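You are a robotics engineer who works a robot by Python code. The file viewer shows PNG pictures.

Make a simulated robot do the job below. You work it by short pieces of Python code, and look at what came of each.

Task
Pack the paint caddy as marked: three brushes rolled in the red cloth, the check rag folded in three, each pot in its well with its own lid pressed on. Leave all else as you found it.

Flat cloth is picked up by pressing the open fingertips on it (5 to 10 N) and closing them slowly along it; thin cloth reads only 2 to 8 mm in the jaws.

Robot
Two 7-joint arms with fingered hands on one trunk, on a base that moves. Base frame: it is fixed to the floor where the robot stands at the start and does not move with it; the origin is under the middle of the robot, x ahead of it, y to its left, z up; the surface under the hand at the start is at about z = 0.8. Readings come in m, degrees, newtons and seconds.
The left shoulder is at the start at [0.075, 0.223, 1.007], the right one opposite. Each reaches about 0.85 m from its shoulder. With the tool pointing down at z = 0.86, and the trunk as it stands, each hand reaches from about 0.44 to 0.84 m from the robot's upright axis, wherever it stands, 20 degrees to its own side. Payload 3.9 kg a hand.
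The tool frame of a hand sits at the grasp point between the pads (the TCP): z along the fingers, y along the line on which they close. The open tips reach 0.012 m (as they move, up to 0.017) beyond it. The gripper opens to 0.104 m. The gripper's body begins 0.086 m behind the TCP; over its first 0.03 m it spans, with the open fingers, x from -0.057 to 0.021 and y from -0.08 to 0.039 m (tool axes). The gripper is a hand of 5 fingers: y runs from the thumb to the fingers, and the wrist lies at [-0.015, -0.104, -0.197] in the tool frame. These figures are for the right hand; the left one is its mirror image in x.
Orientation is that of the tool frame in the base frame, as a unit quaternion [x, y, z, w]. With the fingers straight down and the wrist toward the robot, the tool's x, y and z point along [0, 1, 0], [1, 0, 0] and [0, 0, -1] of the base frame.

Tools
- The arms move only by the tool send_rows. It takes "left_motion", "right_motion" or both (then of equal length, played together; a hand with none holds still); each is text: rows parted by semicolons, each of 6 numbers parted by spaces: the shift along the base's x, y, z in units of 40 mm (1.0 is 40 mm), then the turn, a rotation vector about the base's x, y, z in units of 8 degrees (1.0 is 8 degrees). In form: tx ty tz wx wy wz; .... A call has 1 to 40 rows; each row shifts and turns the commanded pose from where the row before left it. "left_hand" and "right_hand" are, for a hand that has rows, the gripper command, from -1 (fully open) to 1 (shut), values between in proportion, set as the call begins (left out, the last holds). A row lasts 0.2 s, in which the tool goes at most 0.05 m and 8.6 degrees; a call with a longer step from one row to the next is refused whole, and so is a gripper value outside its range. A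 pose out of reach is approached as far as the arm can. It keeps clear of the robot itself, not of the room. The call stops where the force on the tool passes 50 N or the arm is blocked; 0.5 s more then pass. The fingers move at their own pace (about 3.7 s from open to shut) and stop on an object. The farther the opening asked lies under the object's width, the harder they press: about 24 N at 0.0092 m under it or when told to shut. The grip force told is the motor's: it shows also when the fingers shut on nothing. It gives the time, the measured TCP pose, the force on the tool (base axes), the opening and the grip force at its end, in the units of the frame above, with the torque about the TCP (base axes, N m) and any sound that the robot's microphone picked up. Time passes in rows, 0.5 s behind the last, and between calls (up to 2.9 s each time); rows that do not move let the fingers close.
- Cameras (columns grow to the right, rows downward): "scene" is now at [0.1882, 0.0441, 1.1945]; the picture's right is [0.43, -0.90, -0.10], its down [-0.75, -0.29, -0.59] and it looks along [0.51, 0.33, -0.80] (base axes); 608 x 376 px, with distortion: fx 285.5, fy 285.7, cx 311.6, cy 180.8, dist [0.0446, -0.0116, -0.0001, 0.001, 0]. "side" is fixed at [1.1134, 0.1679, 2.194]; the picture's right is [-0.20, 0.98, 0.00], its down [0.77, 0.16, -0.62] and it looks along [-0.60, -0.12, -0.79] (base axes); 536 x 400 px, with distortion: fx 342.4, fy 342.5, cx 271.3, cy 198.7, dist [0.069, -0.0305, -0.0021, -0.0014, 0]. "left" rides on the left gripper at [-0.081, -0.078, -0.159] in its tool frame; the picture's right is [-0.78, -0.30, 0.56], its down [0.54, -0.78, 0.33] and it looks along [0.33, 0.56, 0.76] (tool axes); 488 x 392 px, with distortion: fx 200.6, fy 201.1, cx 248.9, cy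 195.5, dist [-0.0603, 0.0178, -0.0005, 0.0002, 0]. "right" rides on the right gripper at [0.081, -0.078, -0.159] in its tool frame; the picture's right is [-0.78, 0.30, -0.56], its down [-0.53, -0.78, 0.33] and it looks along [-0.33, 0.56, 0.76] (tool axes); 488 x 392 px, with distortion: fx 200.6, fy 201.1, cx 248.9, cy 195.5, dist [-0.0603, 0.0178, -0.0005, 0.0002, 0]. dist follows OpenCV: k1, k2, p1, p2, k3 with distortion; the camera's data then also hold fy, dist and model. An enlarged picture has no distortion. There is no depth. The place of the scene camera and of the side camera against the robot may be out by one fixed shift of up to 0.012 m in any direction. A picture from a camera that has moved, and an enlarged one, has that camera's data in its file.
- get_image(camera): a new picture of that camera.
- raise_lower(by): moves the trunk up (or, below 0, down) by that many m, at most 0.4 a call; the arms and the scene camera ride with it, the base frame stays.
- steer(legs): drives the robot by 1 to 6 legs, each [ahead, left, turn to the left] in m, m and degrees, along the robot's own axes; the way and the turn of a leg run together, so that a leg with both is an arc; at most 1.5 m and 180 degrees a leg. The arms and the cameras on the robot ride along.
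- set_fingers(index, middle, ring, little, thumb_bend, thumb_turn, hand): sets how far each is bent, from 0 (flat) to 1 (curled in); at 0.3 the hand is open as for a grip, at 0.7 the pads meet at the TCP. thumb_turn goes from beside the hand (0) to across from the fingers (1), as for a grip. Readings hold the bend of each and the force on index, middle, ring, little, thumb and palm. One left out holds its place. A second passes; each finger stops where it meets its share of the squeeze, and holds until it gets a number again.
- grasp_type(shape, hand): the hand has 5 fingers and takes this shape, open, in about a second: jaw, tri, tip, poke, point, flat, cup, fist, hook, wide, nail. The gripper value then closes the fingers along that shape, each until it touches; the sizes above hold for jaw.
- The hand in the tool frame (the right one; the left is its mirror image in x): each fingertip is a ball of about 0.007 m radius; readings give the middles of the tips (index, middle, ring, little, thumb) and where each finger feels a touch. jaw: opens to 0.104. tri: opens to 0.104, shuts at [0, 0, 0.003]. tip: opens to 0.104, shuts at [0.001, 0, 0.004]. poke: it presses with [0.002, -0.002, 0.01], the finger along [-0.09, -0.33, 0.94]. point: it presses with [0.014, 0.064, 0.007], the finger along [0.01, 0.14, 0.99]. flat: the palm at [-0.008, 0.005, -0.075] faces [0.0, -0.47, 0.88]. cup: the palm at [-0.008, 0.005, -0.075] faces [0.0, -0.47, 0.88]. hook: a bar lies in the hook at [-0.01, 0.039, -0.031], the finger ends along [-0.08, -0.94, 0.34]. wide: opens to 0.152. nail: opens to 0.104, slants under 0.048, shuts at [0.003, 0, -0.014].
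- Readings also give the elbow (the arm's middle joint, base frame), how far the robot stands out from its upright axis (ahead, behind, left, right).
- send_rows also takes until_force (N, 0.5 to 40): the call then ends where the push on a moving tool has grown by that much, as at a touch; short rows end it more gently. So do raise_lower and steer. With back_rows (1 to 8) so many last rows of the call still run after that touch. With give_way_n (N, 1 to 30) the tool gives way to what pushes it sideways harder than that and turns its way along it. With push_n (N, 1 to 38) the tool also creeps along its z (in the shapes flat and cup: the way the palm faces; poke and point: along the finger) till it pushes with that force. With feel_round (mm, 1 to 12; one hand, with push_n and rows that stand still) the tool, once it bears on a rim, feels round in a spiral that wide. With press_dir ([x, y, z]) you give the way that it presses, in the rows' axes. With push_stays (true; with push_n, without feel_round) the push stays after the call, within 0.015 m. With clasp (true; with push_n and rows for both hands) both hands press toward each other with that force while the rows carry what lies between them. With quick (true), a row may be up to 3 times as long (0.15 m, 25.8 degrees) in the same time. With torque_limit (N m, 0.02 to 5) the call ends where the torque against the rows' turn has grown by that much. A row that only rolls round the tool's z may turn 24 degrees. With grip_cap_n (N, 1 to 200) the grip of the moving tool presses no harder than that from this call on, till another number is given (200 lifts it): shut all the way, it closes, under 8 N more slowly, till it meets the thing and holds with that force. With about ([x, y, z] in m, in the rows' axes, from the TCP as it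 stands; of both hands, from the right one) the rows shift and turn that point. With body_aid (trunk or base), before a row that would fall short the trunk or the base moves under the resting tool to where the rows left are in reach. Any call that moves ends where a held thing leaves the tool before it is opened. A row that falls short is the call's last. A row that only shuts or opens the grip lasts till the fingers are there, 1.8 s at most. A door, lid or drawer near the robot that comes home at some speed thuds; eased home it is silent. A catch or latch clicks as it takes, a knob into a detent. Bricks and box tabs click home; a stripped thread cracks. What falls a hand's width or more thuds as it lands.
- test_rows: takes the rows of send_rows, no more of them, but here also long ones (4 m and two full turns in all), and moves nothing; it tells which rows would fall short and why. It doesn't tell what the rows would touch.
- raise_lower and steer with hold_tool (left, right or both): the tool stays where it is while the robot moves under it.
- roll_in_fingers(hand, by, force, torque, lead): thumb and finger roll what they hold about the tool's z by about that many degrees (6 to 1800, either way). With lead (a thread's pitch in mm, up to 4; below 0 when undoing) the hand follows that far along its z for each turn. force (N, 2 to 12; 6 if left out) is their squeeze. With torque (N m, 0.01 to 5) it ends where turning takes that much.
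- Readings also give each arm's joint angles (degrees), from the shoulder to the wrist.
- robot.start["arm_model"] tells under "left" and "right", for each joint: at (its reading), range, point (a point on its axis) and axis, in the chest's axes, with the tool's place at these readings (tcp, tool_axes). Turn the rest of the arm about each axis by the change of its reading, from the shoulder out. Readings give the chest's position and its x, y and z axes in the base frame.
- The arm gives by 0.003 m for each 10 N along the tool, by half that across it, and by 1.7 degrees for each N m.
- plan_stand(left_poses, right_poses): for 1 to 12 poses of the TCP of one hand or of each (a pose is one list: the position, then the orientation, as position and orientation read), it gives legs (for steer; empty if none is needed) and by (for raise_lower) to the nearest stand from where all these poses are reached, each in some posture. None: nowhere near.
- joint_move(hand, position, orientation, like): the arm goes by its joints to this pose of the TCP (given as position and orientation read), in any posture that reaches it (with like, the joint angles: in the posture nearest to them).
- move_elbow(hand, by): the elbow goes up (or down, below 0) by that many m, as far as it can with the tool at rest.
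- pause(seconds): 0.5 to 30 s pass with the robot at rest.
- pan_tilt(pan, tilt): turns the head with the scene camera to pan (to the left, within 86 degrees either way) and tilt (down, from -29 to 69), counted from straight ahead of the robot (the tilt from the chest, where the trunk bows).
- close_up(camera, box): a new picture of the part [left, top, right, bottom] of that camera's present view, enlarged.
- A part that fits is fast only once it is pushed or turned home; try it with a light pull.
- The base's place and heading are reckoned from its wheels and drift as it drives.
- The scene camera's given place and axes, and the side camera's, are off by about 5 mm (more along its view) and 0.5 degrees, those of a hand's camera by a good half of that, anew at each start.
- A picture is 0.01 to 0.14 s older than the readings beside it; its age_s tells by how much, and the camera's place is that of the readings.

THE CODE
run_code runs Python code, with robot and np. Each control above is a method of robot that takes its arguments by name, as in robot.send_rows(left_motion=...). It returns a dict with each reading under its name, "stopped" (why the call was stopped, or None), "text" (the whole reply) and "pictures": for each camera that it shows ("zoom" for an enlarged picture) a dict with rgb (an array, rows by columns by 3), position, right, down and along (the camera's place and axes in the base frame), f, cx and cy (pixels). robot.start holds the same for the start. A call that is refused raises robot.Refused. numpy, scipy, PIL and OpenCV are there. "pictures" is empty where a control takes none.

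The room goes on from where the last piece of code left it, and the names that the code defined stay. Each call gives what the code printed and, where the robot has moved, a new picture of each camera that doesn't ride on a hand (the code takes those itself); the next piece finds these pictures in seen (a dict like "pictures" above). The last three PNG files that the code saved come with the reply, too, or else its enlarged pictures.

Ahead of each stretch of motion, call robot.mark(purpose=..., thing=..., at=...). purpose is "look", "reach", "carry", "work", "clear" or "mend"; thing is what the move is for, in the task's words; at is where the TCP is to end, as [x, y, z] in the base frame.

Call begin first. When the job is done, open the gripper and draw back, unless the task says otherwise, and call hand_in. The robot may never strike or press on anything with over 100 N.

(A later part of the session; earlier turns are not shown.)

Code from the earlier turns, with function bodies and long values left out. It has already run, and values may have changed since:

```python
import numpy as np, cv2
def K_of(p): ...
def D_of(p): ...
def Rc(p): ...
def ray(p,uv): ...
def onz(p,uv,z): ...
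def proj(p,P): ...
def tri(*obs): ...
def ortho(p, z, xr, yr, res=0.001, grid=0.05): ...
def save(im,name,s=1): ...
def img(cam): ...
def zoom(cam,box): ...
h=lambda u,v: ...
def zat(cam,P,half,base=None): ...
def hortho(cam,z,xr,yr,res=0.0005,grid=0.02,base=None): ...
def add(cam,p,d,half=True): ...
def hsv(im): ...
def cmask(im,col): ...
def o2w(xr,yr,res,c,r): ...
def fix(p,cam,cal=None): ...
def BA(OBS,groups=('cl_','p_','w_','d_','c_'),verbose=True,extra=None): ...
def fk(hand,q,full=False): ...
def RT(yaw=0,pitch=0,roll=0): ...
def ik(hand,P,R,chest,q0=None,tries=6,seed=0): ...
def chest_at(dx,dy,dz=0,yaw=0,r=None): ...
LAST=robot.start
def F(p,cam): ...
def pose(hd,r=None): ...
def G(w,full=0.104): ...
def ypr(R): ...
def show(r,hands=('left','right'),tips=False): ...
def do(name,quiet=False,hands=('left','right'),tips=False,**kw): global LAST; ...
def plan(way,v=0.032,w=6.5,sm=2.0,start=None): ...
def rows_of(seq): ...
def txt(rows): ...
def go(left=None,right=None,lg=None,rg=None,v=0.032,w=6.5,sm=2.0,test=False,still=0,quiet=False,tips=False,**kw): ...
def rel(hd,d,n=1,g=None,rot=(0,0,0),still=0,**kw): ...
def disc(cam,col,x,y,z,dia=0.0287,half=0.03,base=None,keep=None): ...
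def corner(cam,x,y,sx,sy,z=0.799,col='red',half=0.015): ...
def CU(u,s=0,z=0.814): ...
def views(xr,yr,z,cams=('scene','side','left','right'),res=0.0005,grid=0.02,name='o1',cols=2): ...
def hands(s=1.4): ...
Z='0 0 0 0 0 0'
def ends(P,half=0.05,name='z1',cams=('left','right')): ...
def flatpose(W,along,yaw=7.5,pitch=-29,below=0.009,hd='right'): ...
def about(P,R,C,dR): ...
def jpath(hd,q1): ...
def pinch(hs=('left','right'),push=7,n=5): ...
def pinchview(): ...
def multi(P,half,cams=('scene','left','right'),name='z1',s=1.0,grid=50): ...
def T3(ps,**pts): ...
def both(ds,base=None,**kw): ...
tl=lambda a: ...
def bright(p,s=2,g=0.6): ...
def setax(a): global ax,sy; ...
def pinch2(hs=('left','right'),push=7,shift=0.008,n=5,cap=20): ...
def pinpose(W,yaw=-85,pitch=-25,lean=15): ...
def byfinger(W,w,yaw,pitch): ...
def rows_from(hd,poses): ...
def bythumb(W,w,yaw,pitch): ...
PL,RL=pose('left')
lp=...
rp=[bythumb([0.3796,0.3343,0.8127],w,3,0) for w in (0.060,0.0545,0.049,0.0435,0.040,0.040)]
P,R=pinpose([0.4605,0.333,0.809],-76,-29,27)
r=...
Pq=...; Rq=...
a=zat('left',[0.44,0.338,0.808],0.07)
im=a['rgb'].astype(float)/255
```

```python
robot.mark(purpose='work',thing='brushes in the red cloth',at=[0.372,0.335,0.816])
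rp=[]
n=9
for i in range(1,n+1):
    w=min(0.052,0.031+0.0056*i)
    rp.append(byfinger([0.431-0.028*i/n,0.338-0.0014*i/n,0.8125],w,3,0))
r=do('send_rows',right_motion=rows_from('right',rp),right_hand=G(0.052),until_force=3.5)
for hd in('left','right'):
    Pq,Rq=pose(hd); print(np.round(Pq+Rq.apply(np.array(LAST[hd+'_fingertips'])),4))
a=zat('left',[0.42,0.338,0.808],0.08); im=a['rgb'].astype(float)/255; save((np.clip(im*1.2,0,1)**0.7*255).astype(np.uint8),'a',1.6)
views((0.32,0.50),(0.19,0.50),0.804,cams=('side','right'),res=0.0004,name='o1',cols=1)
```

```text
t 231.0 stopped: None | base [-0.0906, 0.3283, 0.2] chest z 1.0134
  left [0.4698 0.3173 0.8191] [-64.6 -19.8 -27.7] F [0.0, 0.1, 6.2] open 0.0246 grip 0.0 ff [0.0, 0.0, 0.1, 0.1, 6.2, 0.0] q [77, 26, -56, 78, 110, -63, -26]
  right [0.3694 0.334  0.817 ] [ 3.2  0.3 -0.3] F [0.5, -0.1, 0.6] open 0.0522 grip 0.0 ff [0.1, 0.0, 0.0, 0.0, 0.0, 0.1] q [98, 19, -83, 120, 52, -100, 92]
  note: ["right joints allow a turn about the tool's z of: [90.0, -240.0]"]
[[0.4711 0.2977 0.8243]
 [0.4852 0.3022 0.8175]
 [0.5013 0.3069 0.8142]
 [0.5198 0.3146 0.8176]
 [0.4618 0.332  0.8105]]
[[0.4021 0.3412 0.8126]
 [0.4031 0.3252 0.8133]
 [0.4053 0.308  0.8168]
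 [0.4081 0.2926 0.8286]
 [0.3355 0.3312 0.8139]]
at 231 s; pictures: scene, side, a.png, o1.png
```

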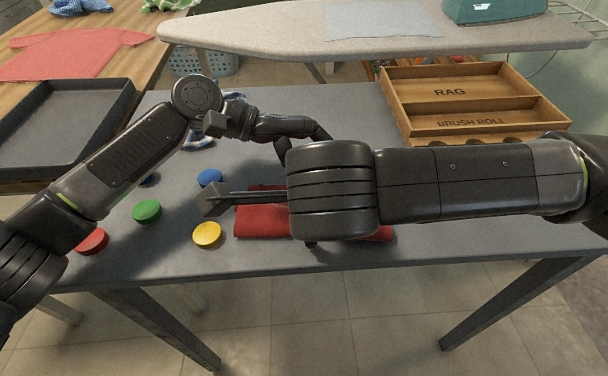

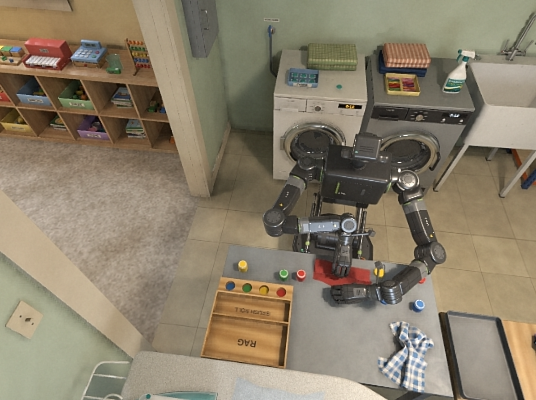

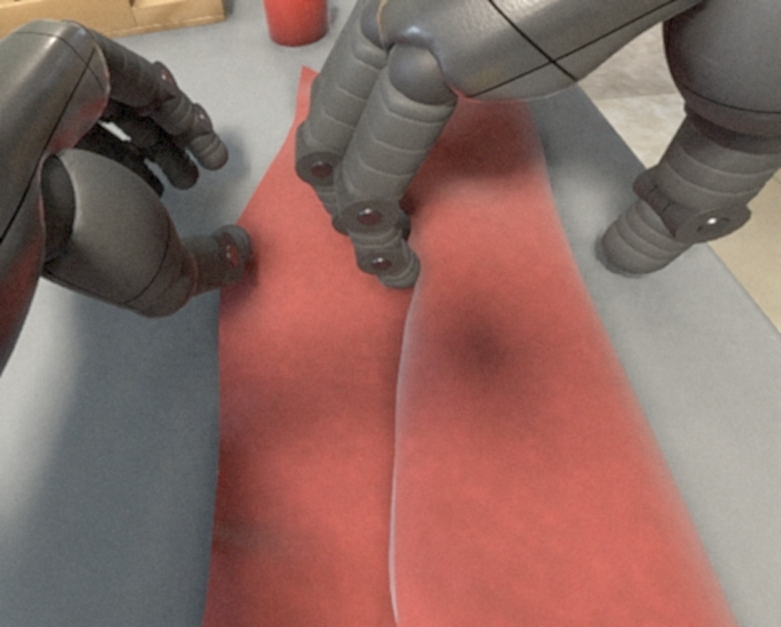

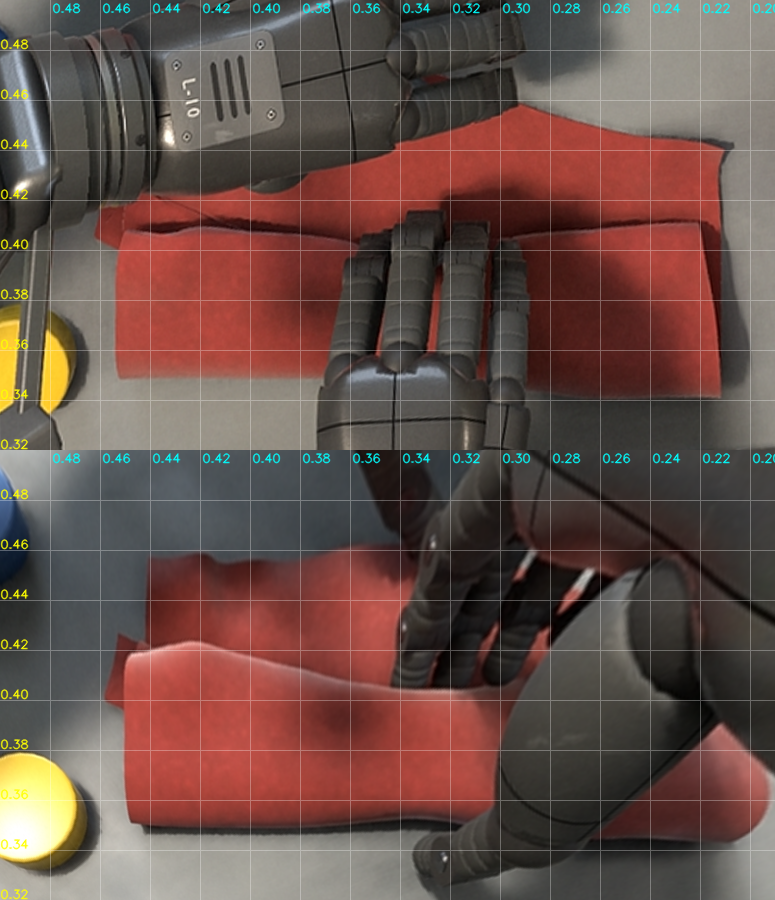

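```python
rp=[byfinger([x,0.3355,0.8125],w,3,0) for x,w in ((0.402,0.047),(0.400,0.0415),(0.397,0.036),(0.394,0.031),(0.393,0.029))]
r=do('send_rows',right_motion=rows_from('right',rp),right_hand=G(0.029),grip_cap_n=6)
Pq,Rq=pose('right'); print(np.round(Pq+Rq.apply(np.array(LAST['right_fingertips'])),4))
PL,RL=pose('left')
robot.mark(purpose='clear',thing='tail of the red cloth',at=[0.45,0.575,0.89])
r=go(left=[(PL+[0.006,0.002,0.02],RL),(np.array([0.485,0.43,0.885]),RT(-62,-15,-10)),(np.array([0.45,0.56,0.892]),RT(-52,-8))],v=0.032,w=6)
a=zat('left',[0.40,0.41,0.815],0.09); im=a['rgb'].astype(float)/255; save((np.clip(im*1.1,0,1)**0.8*255).astype(np.uint8),'a',2)
views((0.32,0.50),(0.19,0.50),0.804,cams=('side','right'),res=0.0004,name='o1',cols=1)
```

```text
t 232.5 stopped: None | base [-0.0906, 0.3283, 0.2] chest z 1.0134
  left [0.4695 0.317  0.8193] [-64.6 -19.8 -27.7] F [-0.2, -0.6, 5.9] open 0.0251 grip 0.1 ff [0.0, 0.1, 0.0, 0.0, 5.9, 0.0] q [77, 26, -56, 78, 110, -63, -26]
  right [0.3723 0.3339 0.8164] [ 2.8 -0.2  0.1] F [0.6, -0.2, 0.8] open 0.04 grip 6.0 ff [0.5, 0.1, 0.1, 0.1, 0.6, 0.0] q [98, 20, -83, 120, 51, -100, 92]
  note: ["right joints allow a turn about the tool's z of: [90.0, -240.0]"]
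[[0.4    0.3417 0.812 ]
 [0.4006 0.3242 0.8123]
 [0.3983 0.3067 0.8154]
 [0.3983 0.2924 0.8297]
 [0.3454 0.3332 0.813 ]]
t 235.8 stopped: None | base [-0.0906, 0.3283, 0.2] chest z 1.0127
  left [0.4496 0.5603 0.8894] [-51.5  -7.8  -0.3] F [-0.1, 0.5, 0.0] open 0.0241 grip 0.1 ff [0.0, 0.0, 0.0, 0.0, 0.1, 0.0] q [85, 62, -54, 105, 96, -68, -12]
  note: ["left joints allow a turn about the tool's z of: [160.0, -180.0]"]
at 236 s; pictures: scene, side, a.png, o1.png
```

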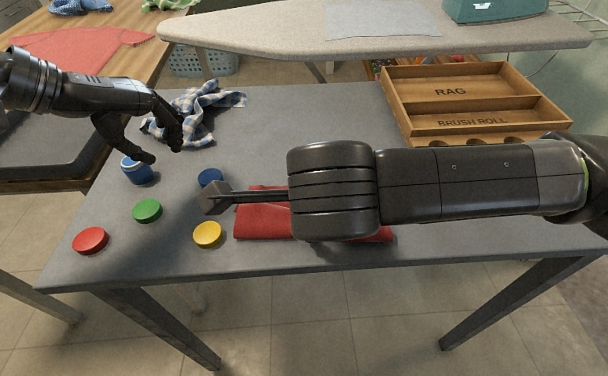

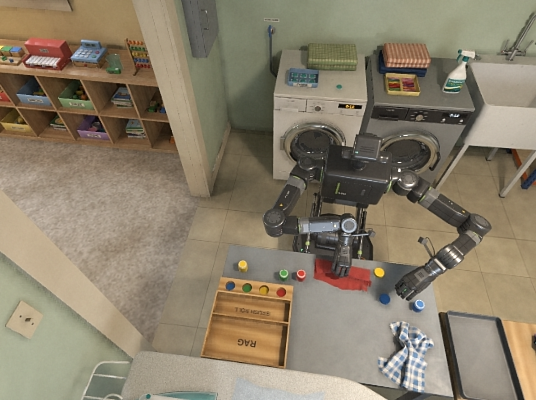

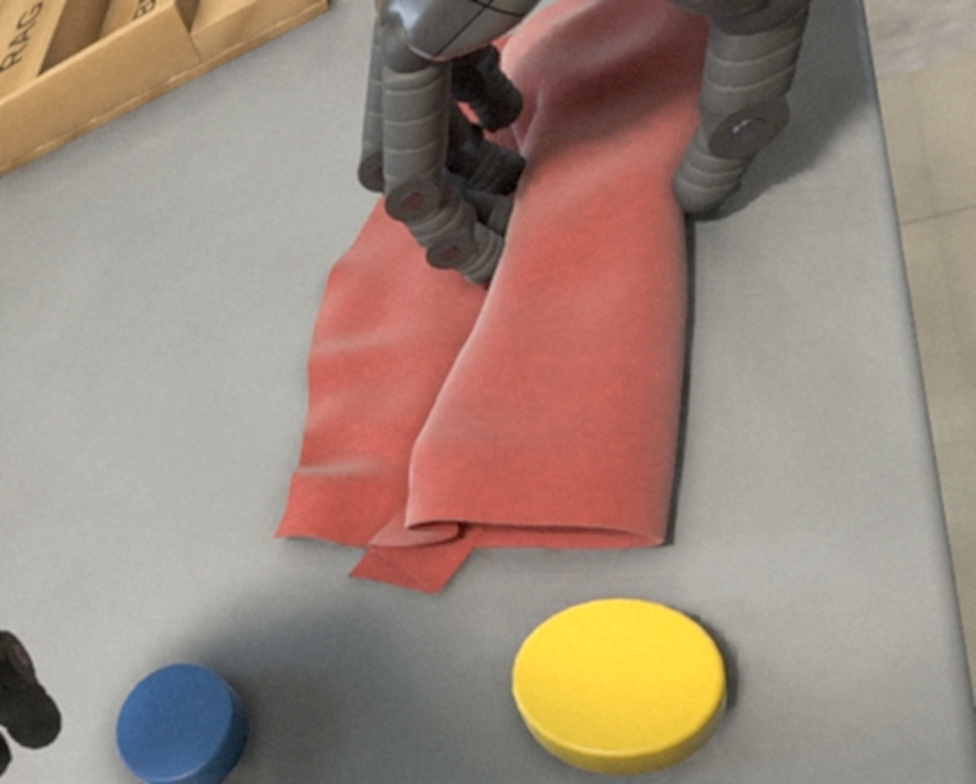

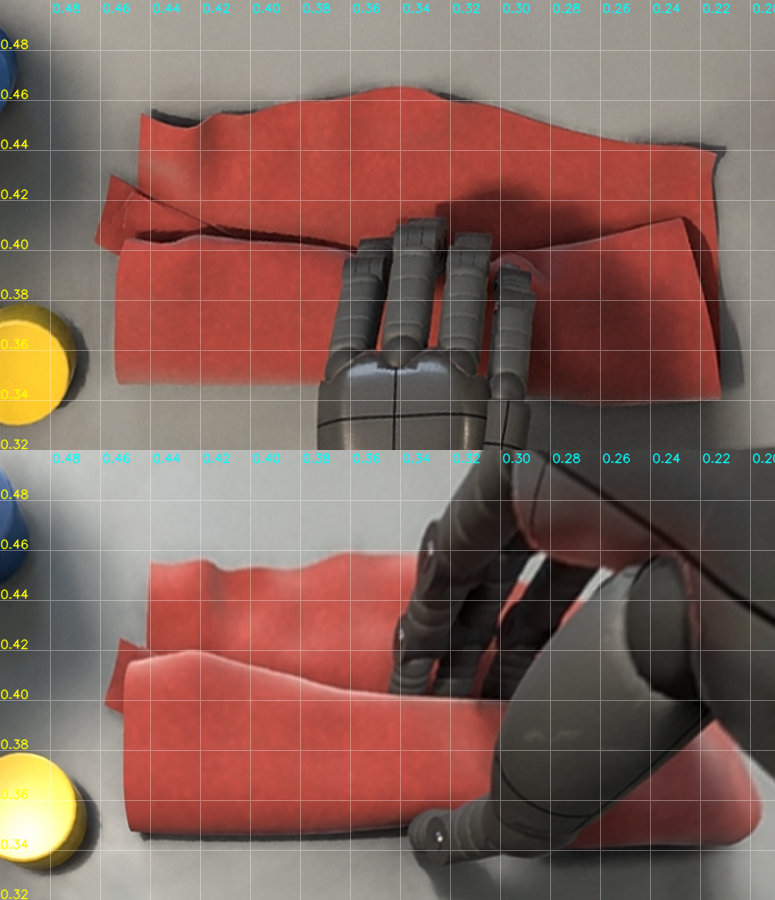

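```python
def tipclear(p,w):
    s,c=np.sin(np.radians(p)),np.cos(np.radians(p)); ty=w/2+0.007
    pip=-(0.035+0.35*w)*s+0.016*c-0.009; tip=-ty*s-0.004*c
    return max(0.812,0.8035+tip-pip)
rp=[]
for p in (4,11,19,27,35,43,51,57,62,65):
    rp.append(byfinger([0.400+0.008*p/65,0.3355,tipclear(p,0.040)],0.040,3,p))
print(np.round([tipclear(p,0.04) for p in (35,45,55,65)],4))
robot.mark(purpose='work',thing='brushes in the red cloth',at=[round(float(v),3) for v in rp[-1][0]])
m=rows_from('right',rp)
t=robot.test_rows(right_motion=m); print(t['text'][:300])
if 'every row is in reach' in t['text']:
    r=do('send_rows',right_motion=m,until_force=8)
    Pq,Rq=pose('right'); print(np.round(Pq+Rq.apply(np.array(LAST['right_fingertips'])),4))
    a=zat('left',[0.40,0.41,0.825],0.09); im=a['rgb'].astype(float)/255; save((np.clip(im*1.1,0,1)**0.8*255).astype(np.uint8),'a',2)
    c=zat('scene',[0.40,0.335,0.82],0.16); save(c['rgb'],'c',1.5)
```

```text
[0.812  0.8139 0.819  0.824 ]
every row is in reach
right fingertips at the last pose, as now bent (base frame): [[0.408, 0.341, 0.824], [0.409, 0.324, 0.824], [0.411, 0.307, 0.827], [0.424, 0.293, 0.834], [0.386, 0.334, 0.874]]
t 238.6 stopped: None | base [-0.0906, 0.3283, 0.2] chest z 1.0143
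  left [0.4501 0.56   0.8887] [-51.5  -7.8  -0.3] F [0.0, 0.3, 0.0] open 0.0241 grip 0.1 ff [0.0, 0.0, 0.1, 0.1, 0.0, 0.0] q [85, 62, -54, 105, 96, -67, -12]
  right [0.4015 0.3355 0.8499] [ 2.8 64.8 -0.2] F [0.3, -0.6, -1.0] open 0.0378 grip 6.7 ff [0.6, 0.0, 0.1, 0.1, 5.0, 0.0] q [106, 2, -90, 49, 112, -111, 49]
  note: ["right joints allow a turn about the tool's z of: [30.0, -90.0]"]
[[0.4087 0.3418 0.8238]
 [0.4099 0.3249 0.8251]
 [0.4117 0.3094 0.8283]
 [0.425  0.2933 0.8348]
 [0.3876 0.3354 0.8726]]
at 239 s; pictures: scene, side, a.png, c.png
```

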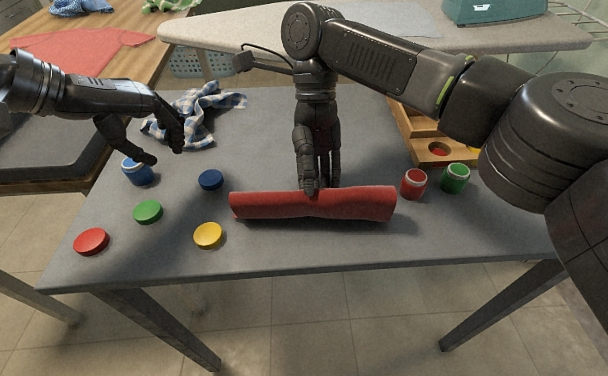

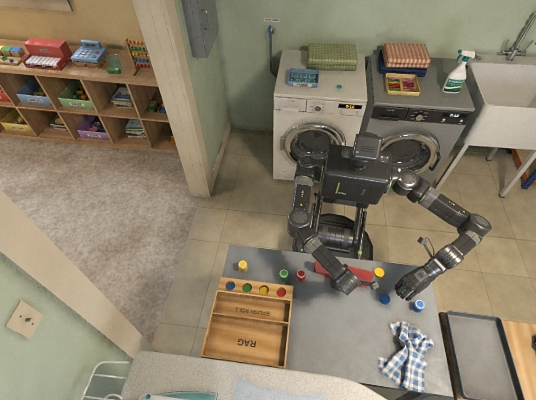

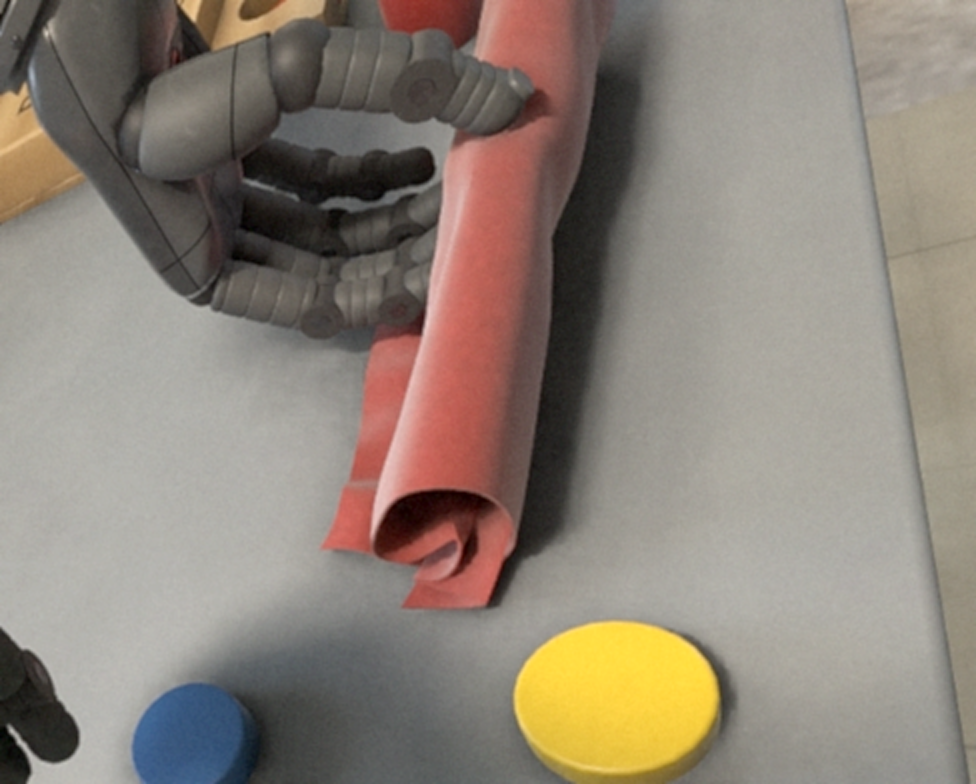

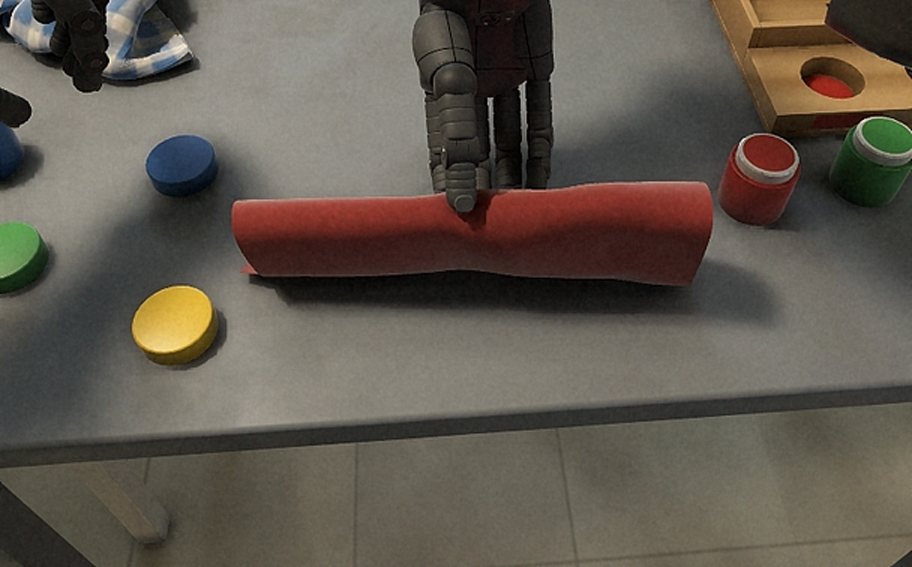

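```python
pr=img('right'); save(pr['rgb'],'r',2)
b=zat('side',[0.41,0.335,0.82],0.16) ; save(b['rgb'],'b',1.8)
a=zat('left',[0.40,0.457,0.82],0.04); im=a['rgb'].astype(float)/255; save((np.clip(im*1.2,0,1)**0.7*255).astype(np.uint8),'a',2)
```

```text
at 239 s; pictures: r.png, b.png, a.png
```

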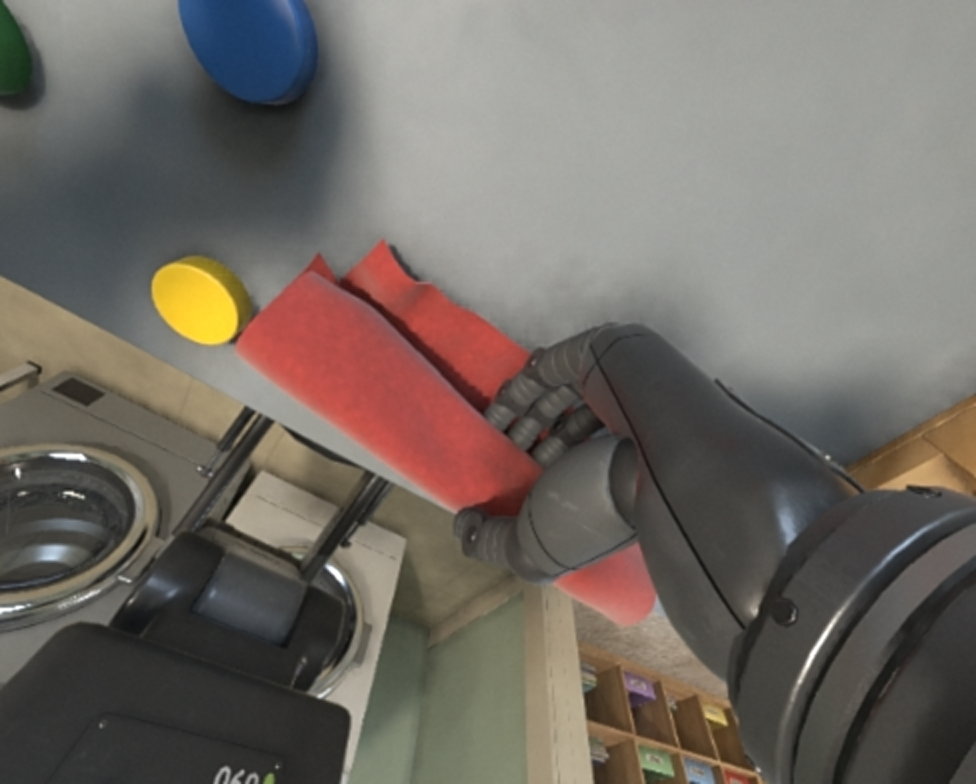

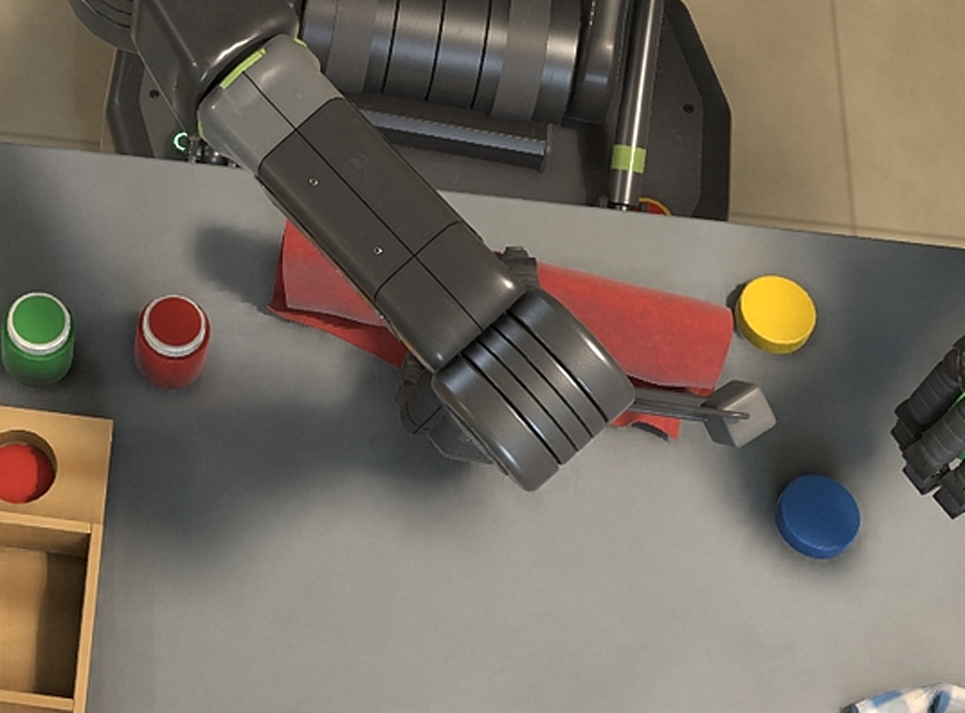

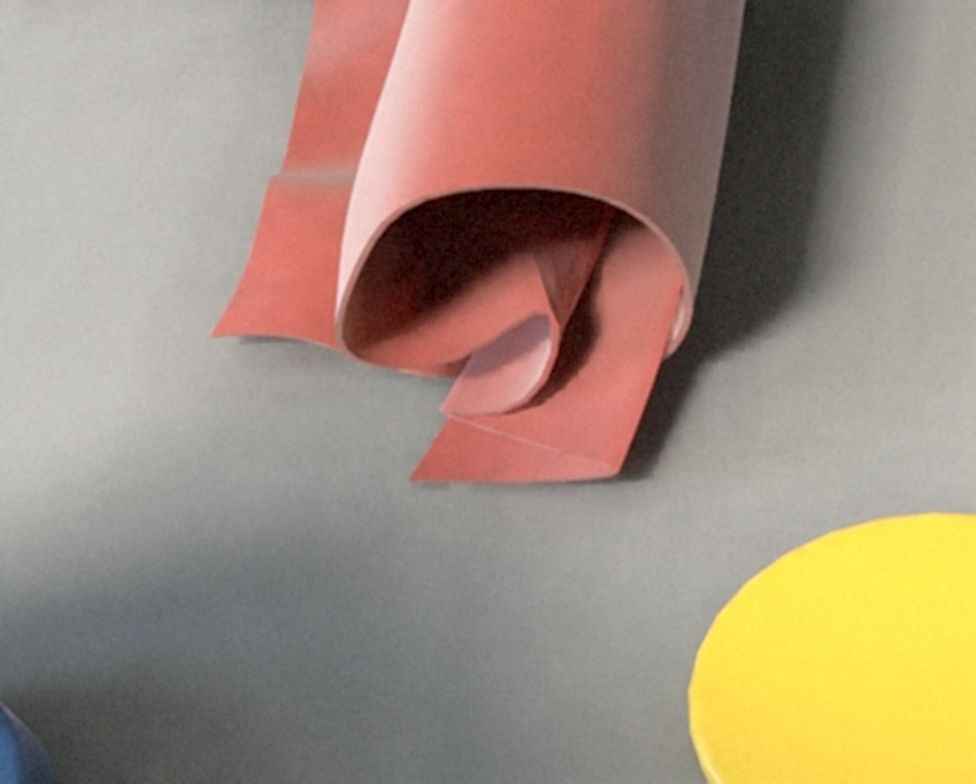

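```python
rp=[]
for p in (62,56,48,40,32,24,16,9,3,0):
    rp.append(byfinger([0.388+0.021*(p/65)**1.3,0.3355,tipclear(p,0.039)+0.0008],0.039,3,p))
robot.mark(purpose='mend',thing='brushes in the red cloth',at=[0.455,0.335,0.815])
r=do('send_rows',right_motion=rows_from('right',rp),until_force=7)
Pq,Rq=pose('right'); print(np.round(Pq+Rq.apply(np.array(LAST['right_fingertips'])),4))
a=zat('left',[0.39,0.41,0.815],0.09); im=a['rgb'].astype(float)/255; save((np.clip(im*1.1,0,1)**0.8*255).astype(np.uint8),'a',2)
views((0.31,0.49),(0.19,0.50),0.804,cams=('side','right'),res=0.0004,name='o1',cols=1)
```

```text
t 241.5 stopped: None | base [-0.0906, 0.3283, 0.2] chest z 1.0142
  left [0.45   0.5599 0.8885] [-51.6  -7.8  -0.3] F [0.0, 0.3, -0.3] open 0.0241 grip 0.1 ff [0.1, 0.0, 0.0, 0.0, 0.1, 0.1] q [85, 62, -54, 105, 96, -67, -12]
  right [0.3608 0.3342 0.8187] [ 3.3 -0.3 -0. ] F [0.3, -0.7, 5.0] open 0.0379 grip 5.9 ff [0.6, 0.0, 0.1, 0.0, 4.9, 0.0] q [118, 19, -102, 122, 61, -84, 104]
  note: ["right joints allow a turn about the tool's z of: [90.0, -250.0]"]
[[0.3868 0.3425 0.8139]
 [0.3872 0.3247 0.8153]
 [0.3856 0.309  0.8176]
 [0.386  0.2923 0.8316]
 [0.3344 0.3333 0.8157]]
at 242 s; pictures: scene, side, a.png, o1.png
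```

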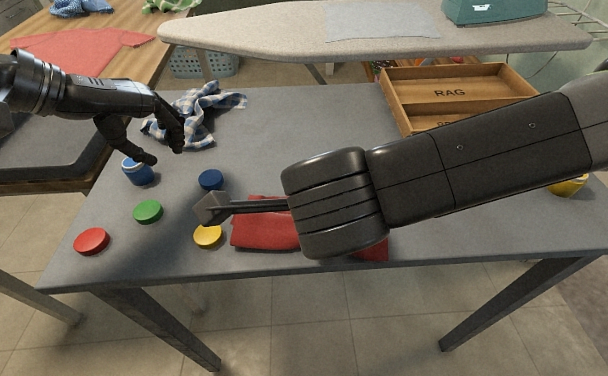

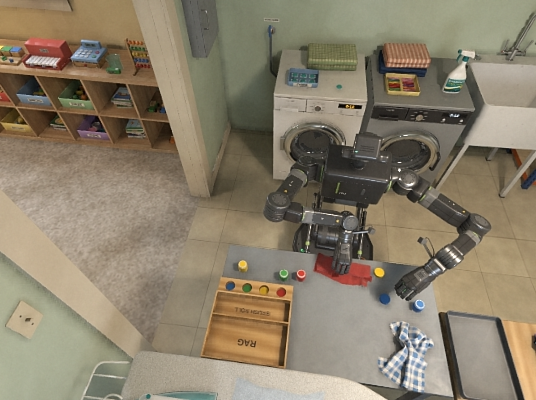

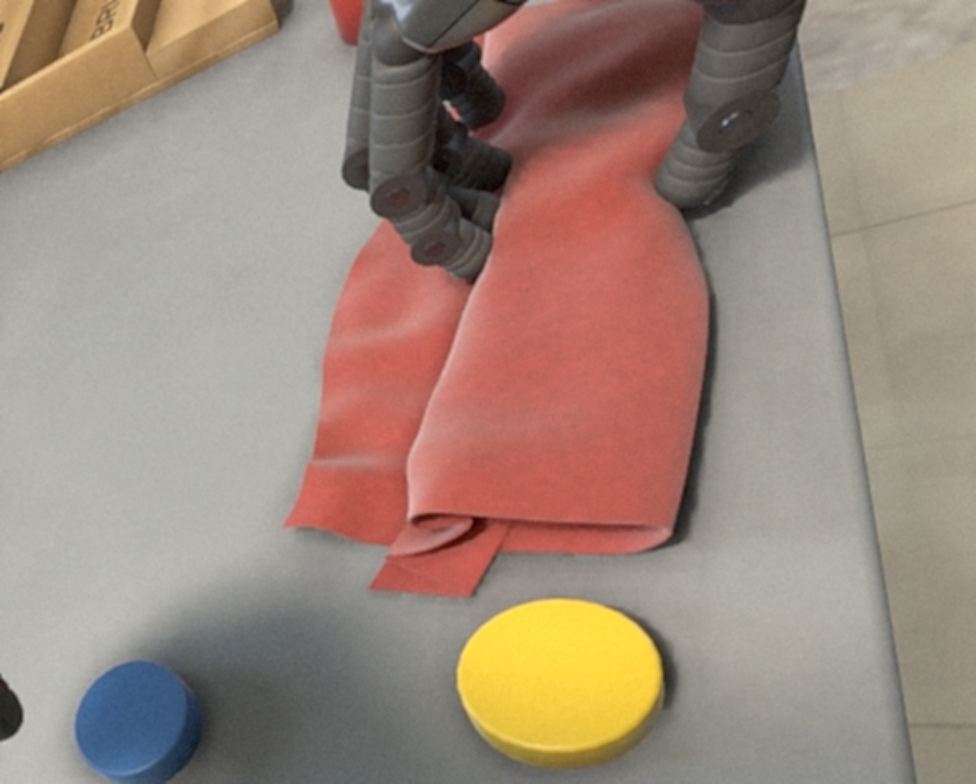

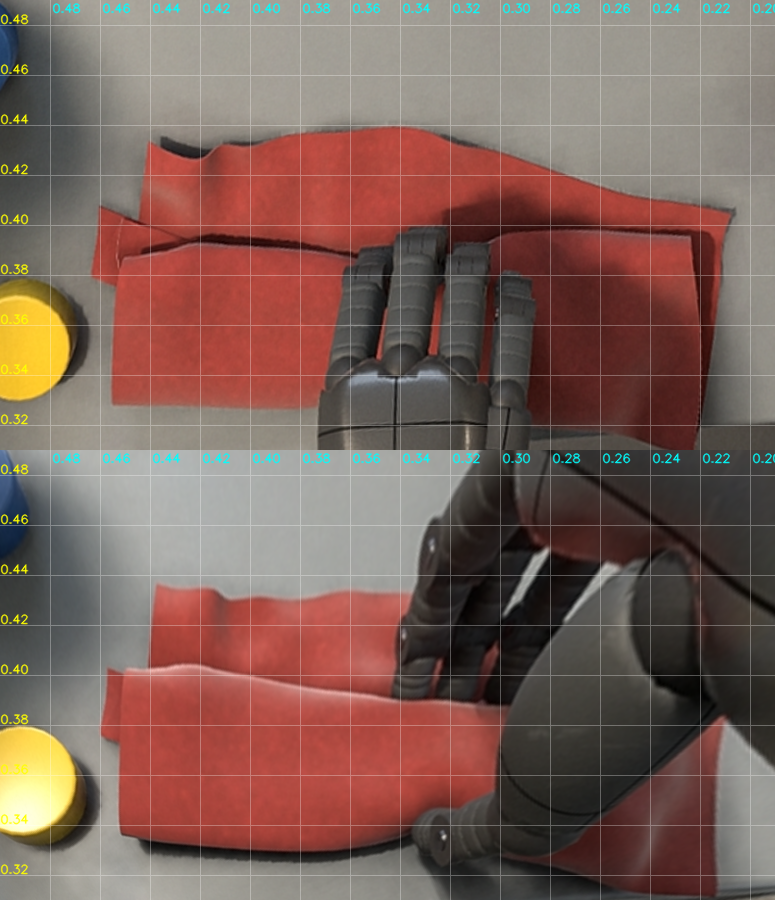

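```python
Pr,Rr=pose('right')
robot.mark(purpose='mend',thing='brushes in the red cloth',at=[0.451,0.335,0.818])
r=go(right=[(Pr+[0.090,0.001,0.0003],Rr)],v=0.014)
views((0.39,0.57),(0.19,0.50),0.804,cams=('side','right'),res=0.0004,name='o1',cols=1)
Pq,Rq=pose('right'); print(np.round(Pq+Rq.apply(np.array(LAST['right_fingertips'])),4))
```

```text
t 243.9 stopped: None | base [-0.0906, 0.3283, 0.2] chest z 1.0141
  right [0.4509 0.3343 0.817 ] [ 3.2  0.2 -0.2] F [-0.5, 0.0, 1.7] open 0.0379 grip 6.5 ff [0.6, 0.1, 0.1, 0.1, 6.8, 0.1] q [116, 19, -102, 105, 62, -76, 89]
  note: ["right joints allow a turn about the tool's z of: [130.0, -200.0]"]
[[0.4769 0.3426 0.812 ]
 [0.4764 0.3249 0.813 ]
 [0.4757 0.3091 0.8158]
 [0.4761 0.2924 0.8299]
 [0.4245 0.3334 0.8142]]
at 245 s; pictures: scene, side, o1.png
```

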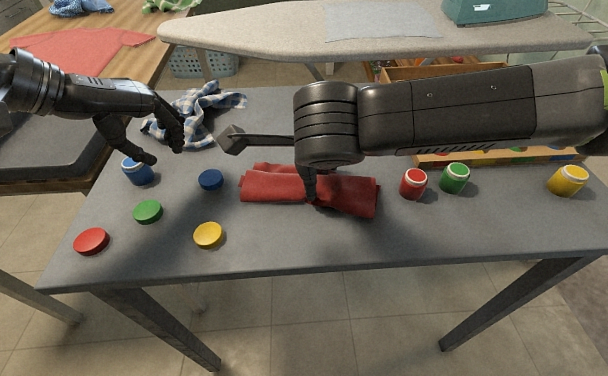

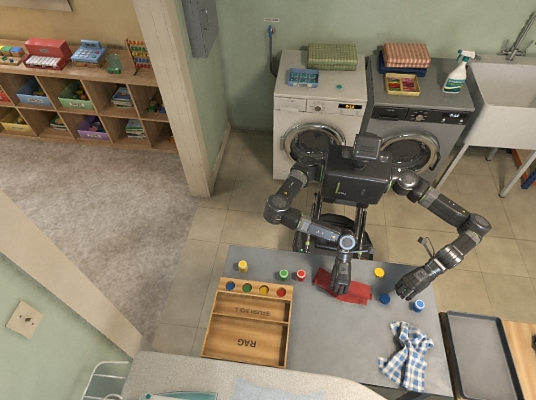

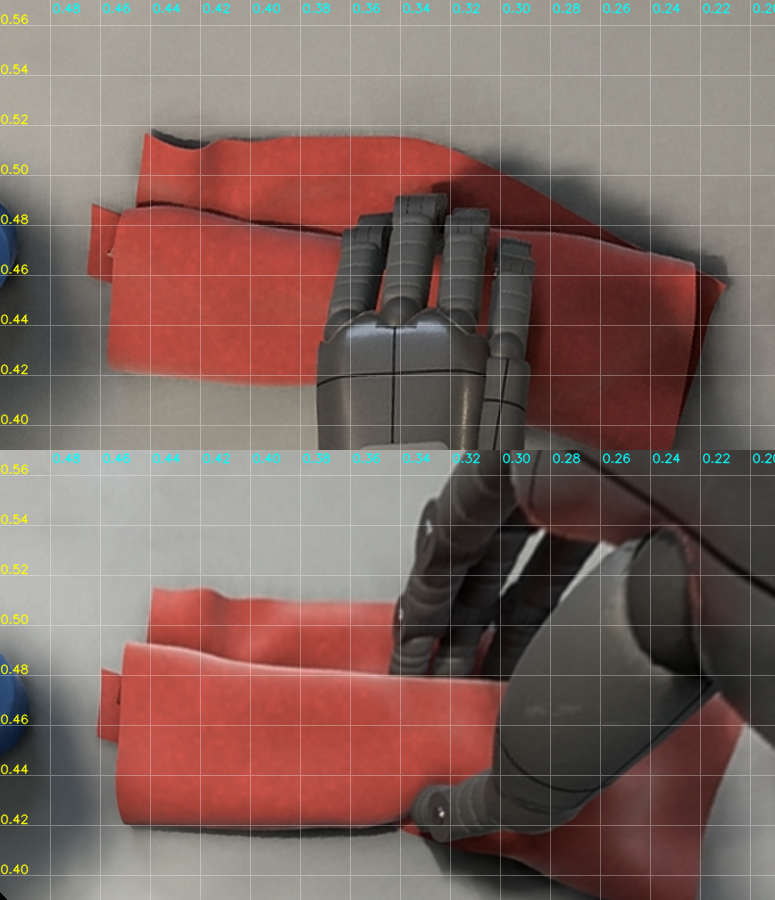

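```python
robot.mark(purpose='mend',thing='brushes in the red cloth',at=[0.432,0.335,0.829])
rp=[byfinger(W,w,3,p) for W,w,p in (([0.4795,0.3355,0.8135],0.043,0),([0.481,0.3355,0.818],0.048,1),([0.480,0.3355,0.826],0.052,2),([0.475,0.3355,0.832],0.052,3),([0.468,0.3355,0.833],0.052,4),([0.464,0.3355,0.831],0.052,5),([0.463,0.3355,0.829],0.052,5))]
P,R=pinpose([0.501,0.336,0.809],-76,-29,27)
PL,RL=pose('left')
# left path in step with it, arriving after the right fingers have moved back
from scipy.spatial.transform import Slerp
way=[(PL,RL),(np.array([0.52,0.44,0.885]),RT(-60,-14,-12)),(P+[0.018,0.01,0.03],R),(P+[0,0,0.002],R)]
r=do('send_rows',right_motion=rows_from('right',rp),right_hand=G(0.052))
r=go(left=way[1:],v=0.03,w=6)
r=do('send_rows',left_motion=';'.join([Z]*2),push_n=7,press_dir=[0,0,-1],push_stays=True)
for hd in('left','right'):
    Pq,Rq=pose(hd); print(np.round(Pq+Rq.apply(np.array(LAST[hd+'_fingertips'])),4))
a=zat('left',[0.465,0.338,0.81],0.075); im=a['rgb'].astype(float)/255; save((np.clip(im*1.2,0,1)**0.7*255).astype(np.uint8),'a',1.6)
views((0.37,0.55),(0.19,0.50),0.808,cams=('side','right'),res=0.0004,name='o1',cols=1)
```

```text
t 247.4 stopped: None | base [-0.0906, 0.3283, 0.2] chest z 1.0141
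  left [0.4499 0.5599 0.8891] [-51.6  -7.8  -0.3] F [0.0, 0.5, -0.2] open 0.0241 grip 0.0 ff [0.0, 0.0, 0.0, 0.0, 0.0, 0.1] q [85, 62, -54, 105, 96, -68, -12]
  right [0.4306 0.3339 0.8353] [2.8 4.7 0.3] F [0.0, -0.1, 0.2] open 0.051 grip 0.1 ff [0.1, 0.0, 0.0, 0.0, 0.0, 0.0] q [117, 19, -99, 106, 69, -79, 88]
  note: ["right joints allow a turn about the tool's z of: [130.0, -170.0]"]
t 250.7 stopped: None | base [-0.0906, 0.3283, 0.2] chest z 1.0132
  left [0.5108 0.3204 0.8207] [-64.4 -19.8 -27.5] F [0.3, 0.3, -0.5] open 0.0241 grip 0.0 ff [0.1, 0.0, 0.0, 0.1, 0.0, 0.0] q [79, 21, -54, 64, 110, -68, -32]
  note: ["left joints allow a turn about the tool's z of: [40.0, -160.0]"]
t 251.6 stopped: None | base [-0.0906, 0.3283, 0.2] chest z 1.0133
  left [0.5106 0.3216 0.8174] [-64.3 -19.8 -27.5] F [0.9, 1.6, 4.4] open 0.0249 grip 0.1 ff [0.1, 0.1, 0.0, 0.0, 4.9, 0.0] q [79, 21, -53, 64, 110, -68, -32]
  right [0.4298 0.3334 0.8359] [2.8 4.7 0.4] F [0.1, -0.2, 0.2] open 0.051 grip 0.0 ff [0.0, 0.1, 0.1, 0.0, 0.1, 0.0] q [118, 19, -99, 106, 69, -79, 88]
  note: ["left joints allow a turn about the tool's z of: [40.0, -160.0]"]
[[0.512  0.302  0.8226]
 [0.5261 0.3066 0.8159]
 [0.5422 0.3114 0.8126]
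 [0.5606 0.3193 0.816 ]
 [0.5028 0.3345 0.811 ]]
[[0.462  0.3409 0.8289]
 [0.4627 0.3233 0.8292]
 [0.4636 0.3079 0.8324]
 [0.4673 0.2924 0.8441]
 [0.3963 0.3317 0.8355]]
at 252 s; pictures: scene, side, a.png, o1.png
```

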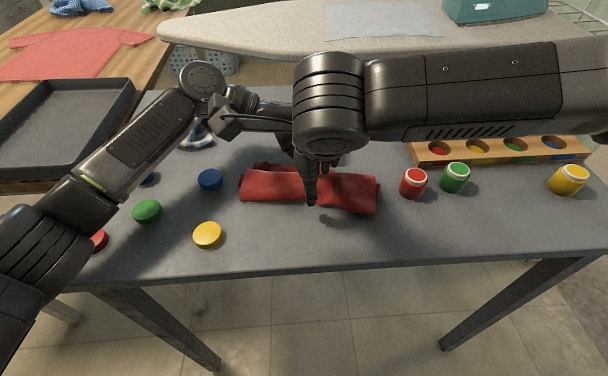

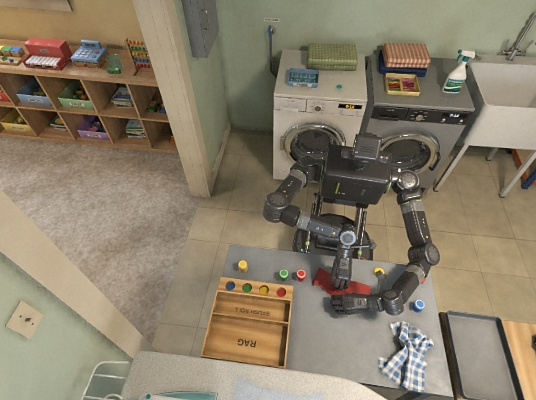

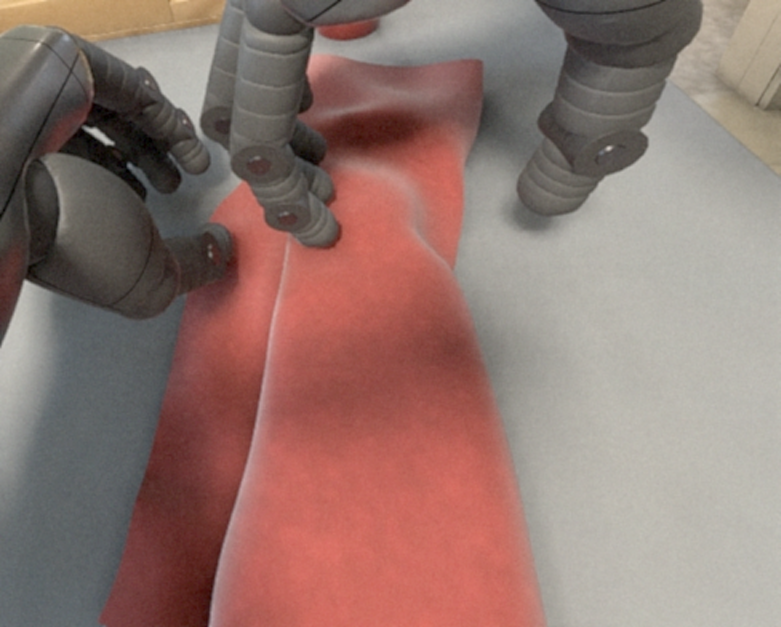

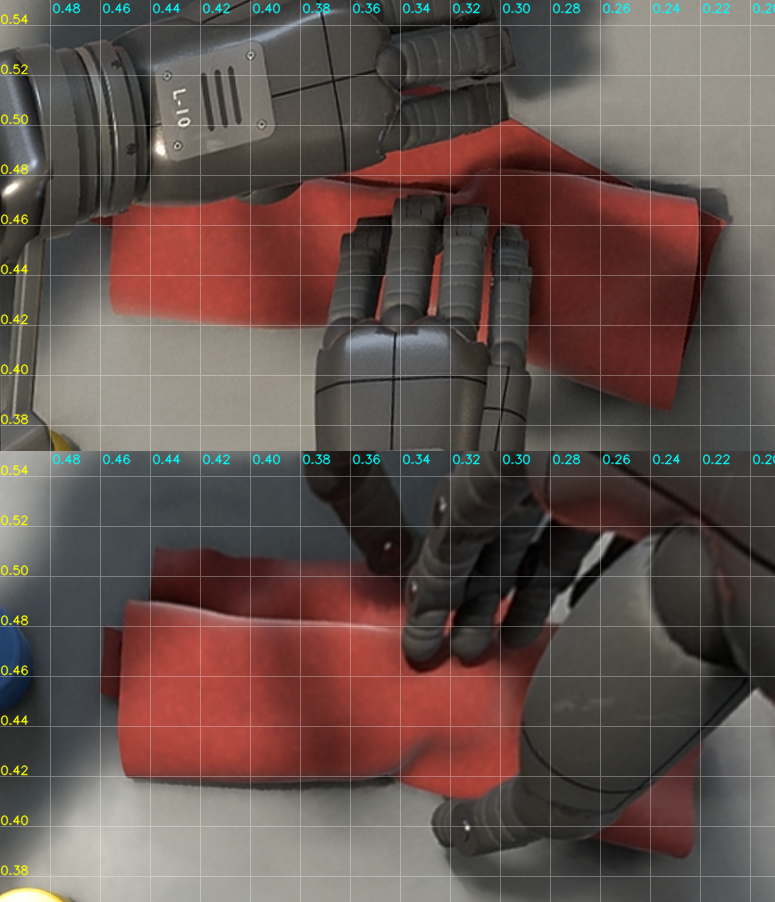

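```python
robot.mark(purpose='mend',thing='brushes in the red cloth',at=[0.382,0.332,0.83])
m=';'.join([Z]*2+['-0.12 -0.005 0 0 0 0']*10)
r=do('send_rows',right_motion=m,push_n=2.2,press_dir=[0,0,-1])
for hd in('left','right'):
    Pq,Rq=pose(hd); print(np.round(Pq+Rq.apply(np.array(LAST[hd+'_fingertips'])),4))
a=zat('left',[0.44,0.338,0.81],0.09); im=a['rgb'].astype(float)/255; save((np.clip(im*1.2,0,1)**0.7*255).astype(np.uint8),'a',1.6)
views((0.34,0.54),(0.19,0.50),0.808,cams=('side','right'),res=0.0004,name='o1',cols=1)
```

```text
t 254.5 stopped: None | base [-0.0906, 0.3283, 0.2] chest z 1.0132
  left [0.5107 0.3196 0.819 ] [-64.3 -20.1 -27.5] F [1.2, -2.3, 7.5] open 0.0253 grip 0.0 ff [0.1, 0.1, 0.0, 0.1, 7.3, 0.0] q [79, 20, -53, 64, 110, -68, -32]
  right [0.3817 0.3302 0.8301] [2.8 4.9 0.4] F [0.1, 0.1, 0.5] open 0.0519 grip 0.0 ff [0.0, 0.1, 0.0, 0.0, 0.1, 0.1] q [117, 20, -98, 116, 68, -83, 95]
  note: ["right joints allow a turn about the tool's z of: [120.0, -230.0]"]
[[0.5121 0.3001 0.8243]
 [0.5262 0.3046 0.8175]
 [0.5423 0.3094 0.8143]
 [0.5607 0.3172 0.8177]
 [0.5025 0.3342 0.8099]]
[[0.4139 0.3377 0.8229]
 [0.4146 0.3201 0.8233]
 [0.4155 0.3047 0.8265]
 [0.4193 0.2892 0.8382]
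 [0.3482 0.3285 0.8299]]
at 255 s; pictures: scene, side, a.png, o1.png
```

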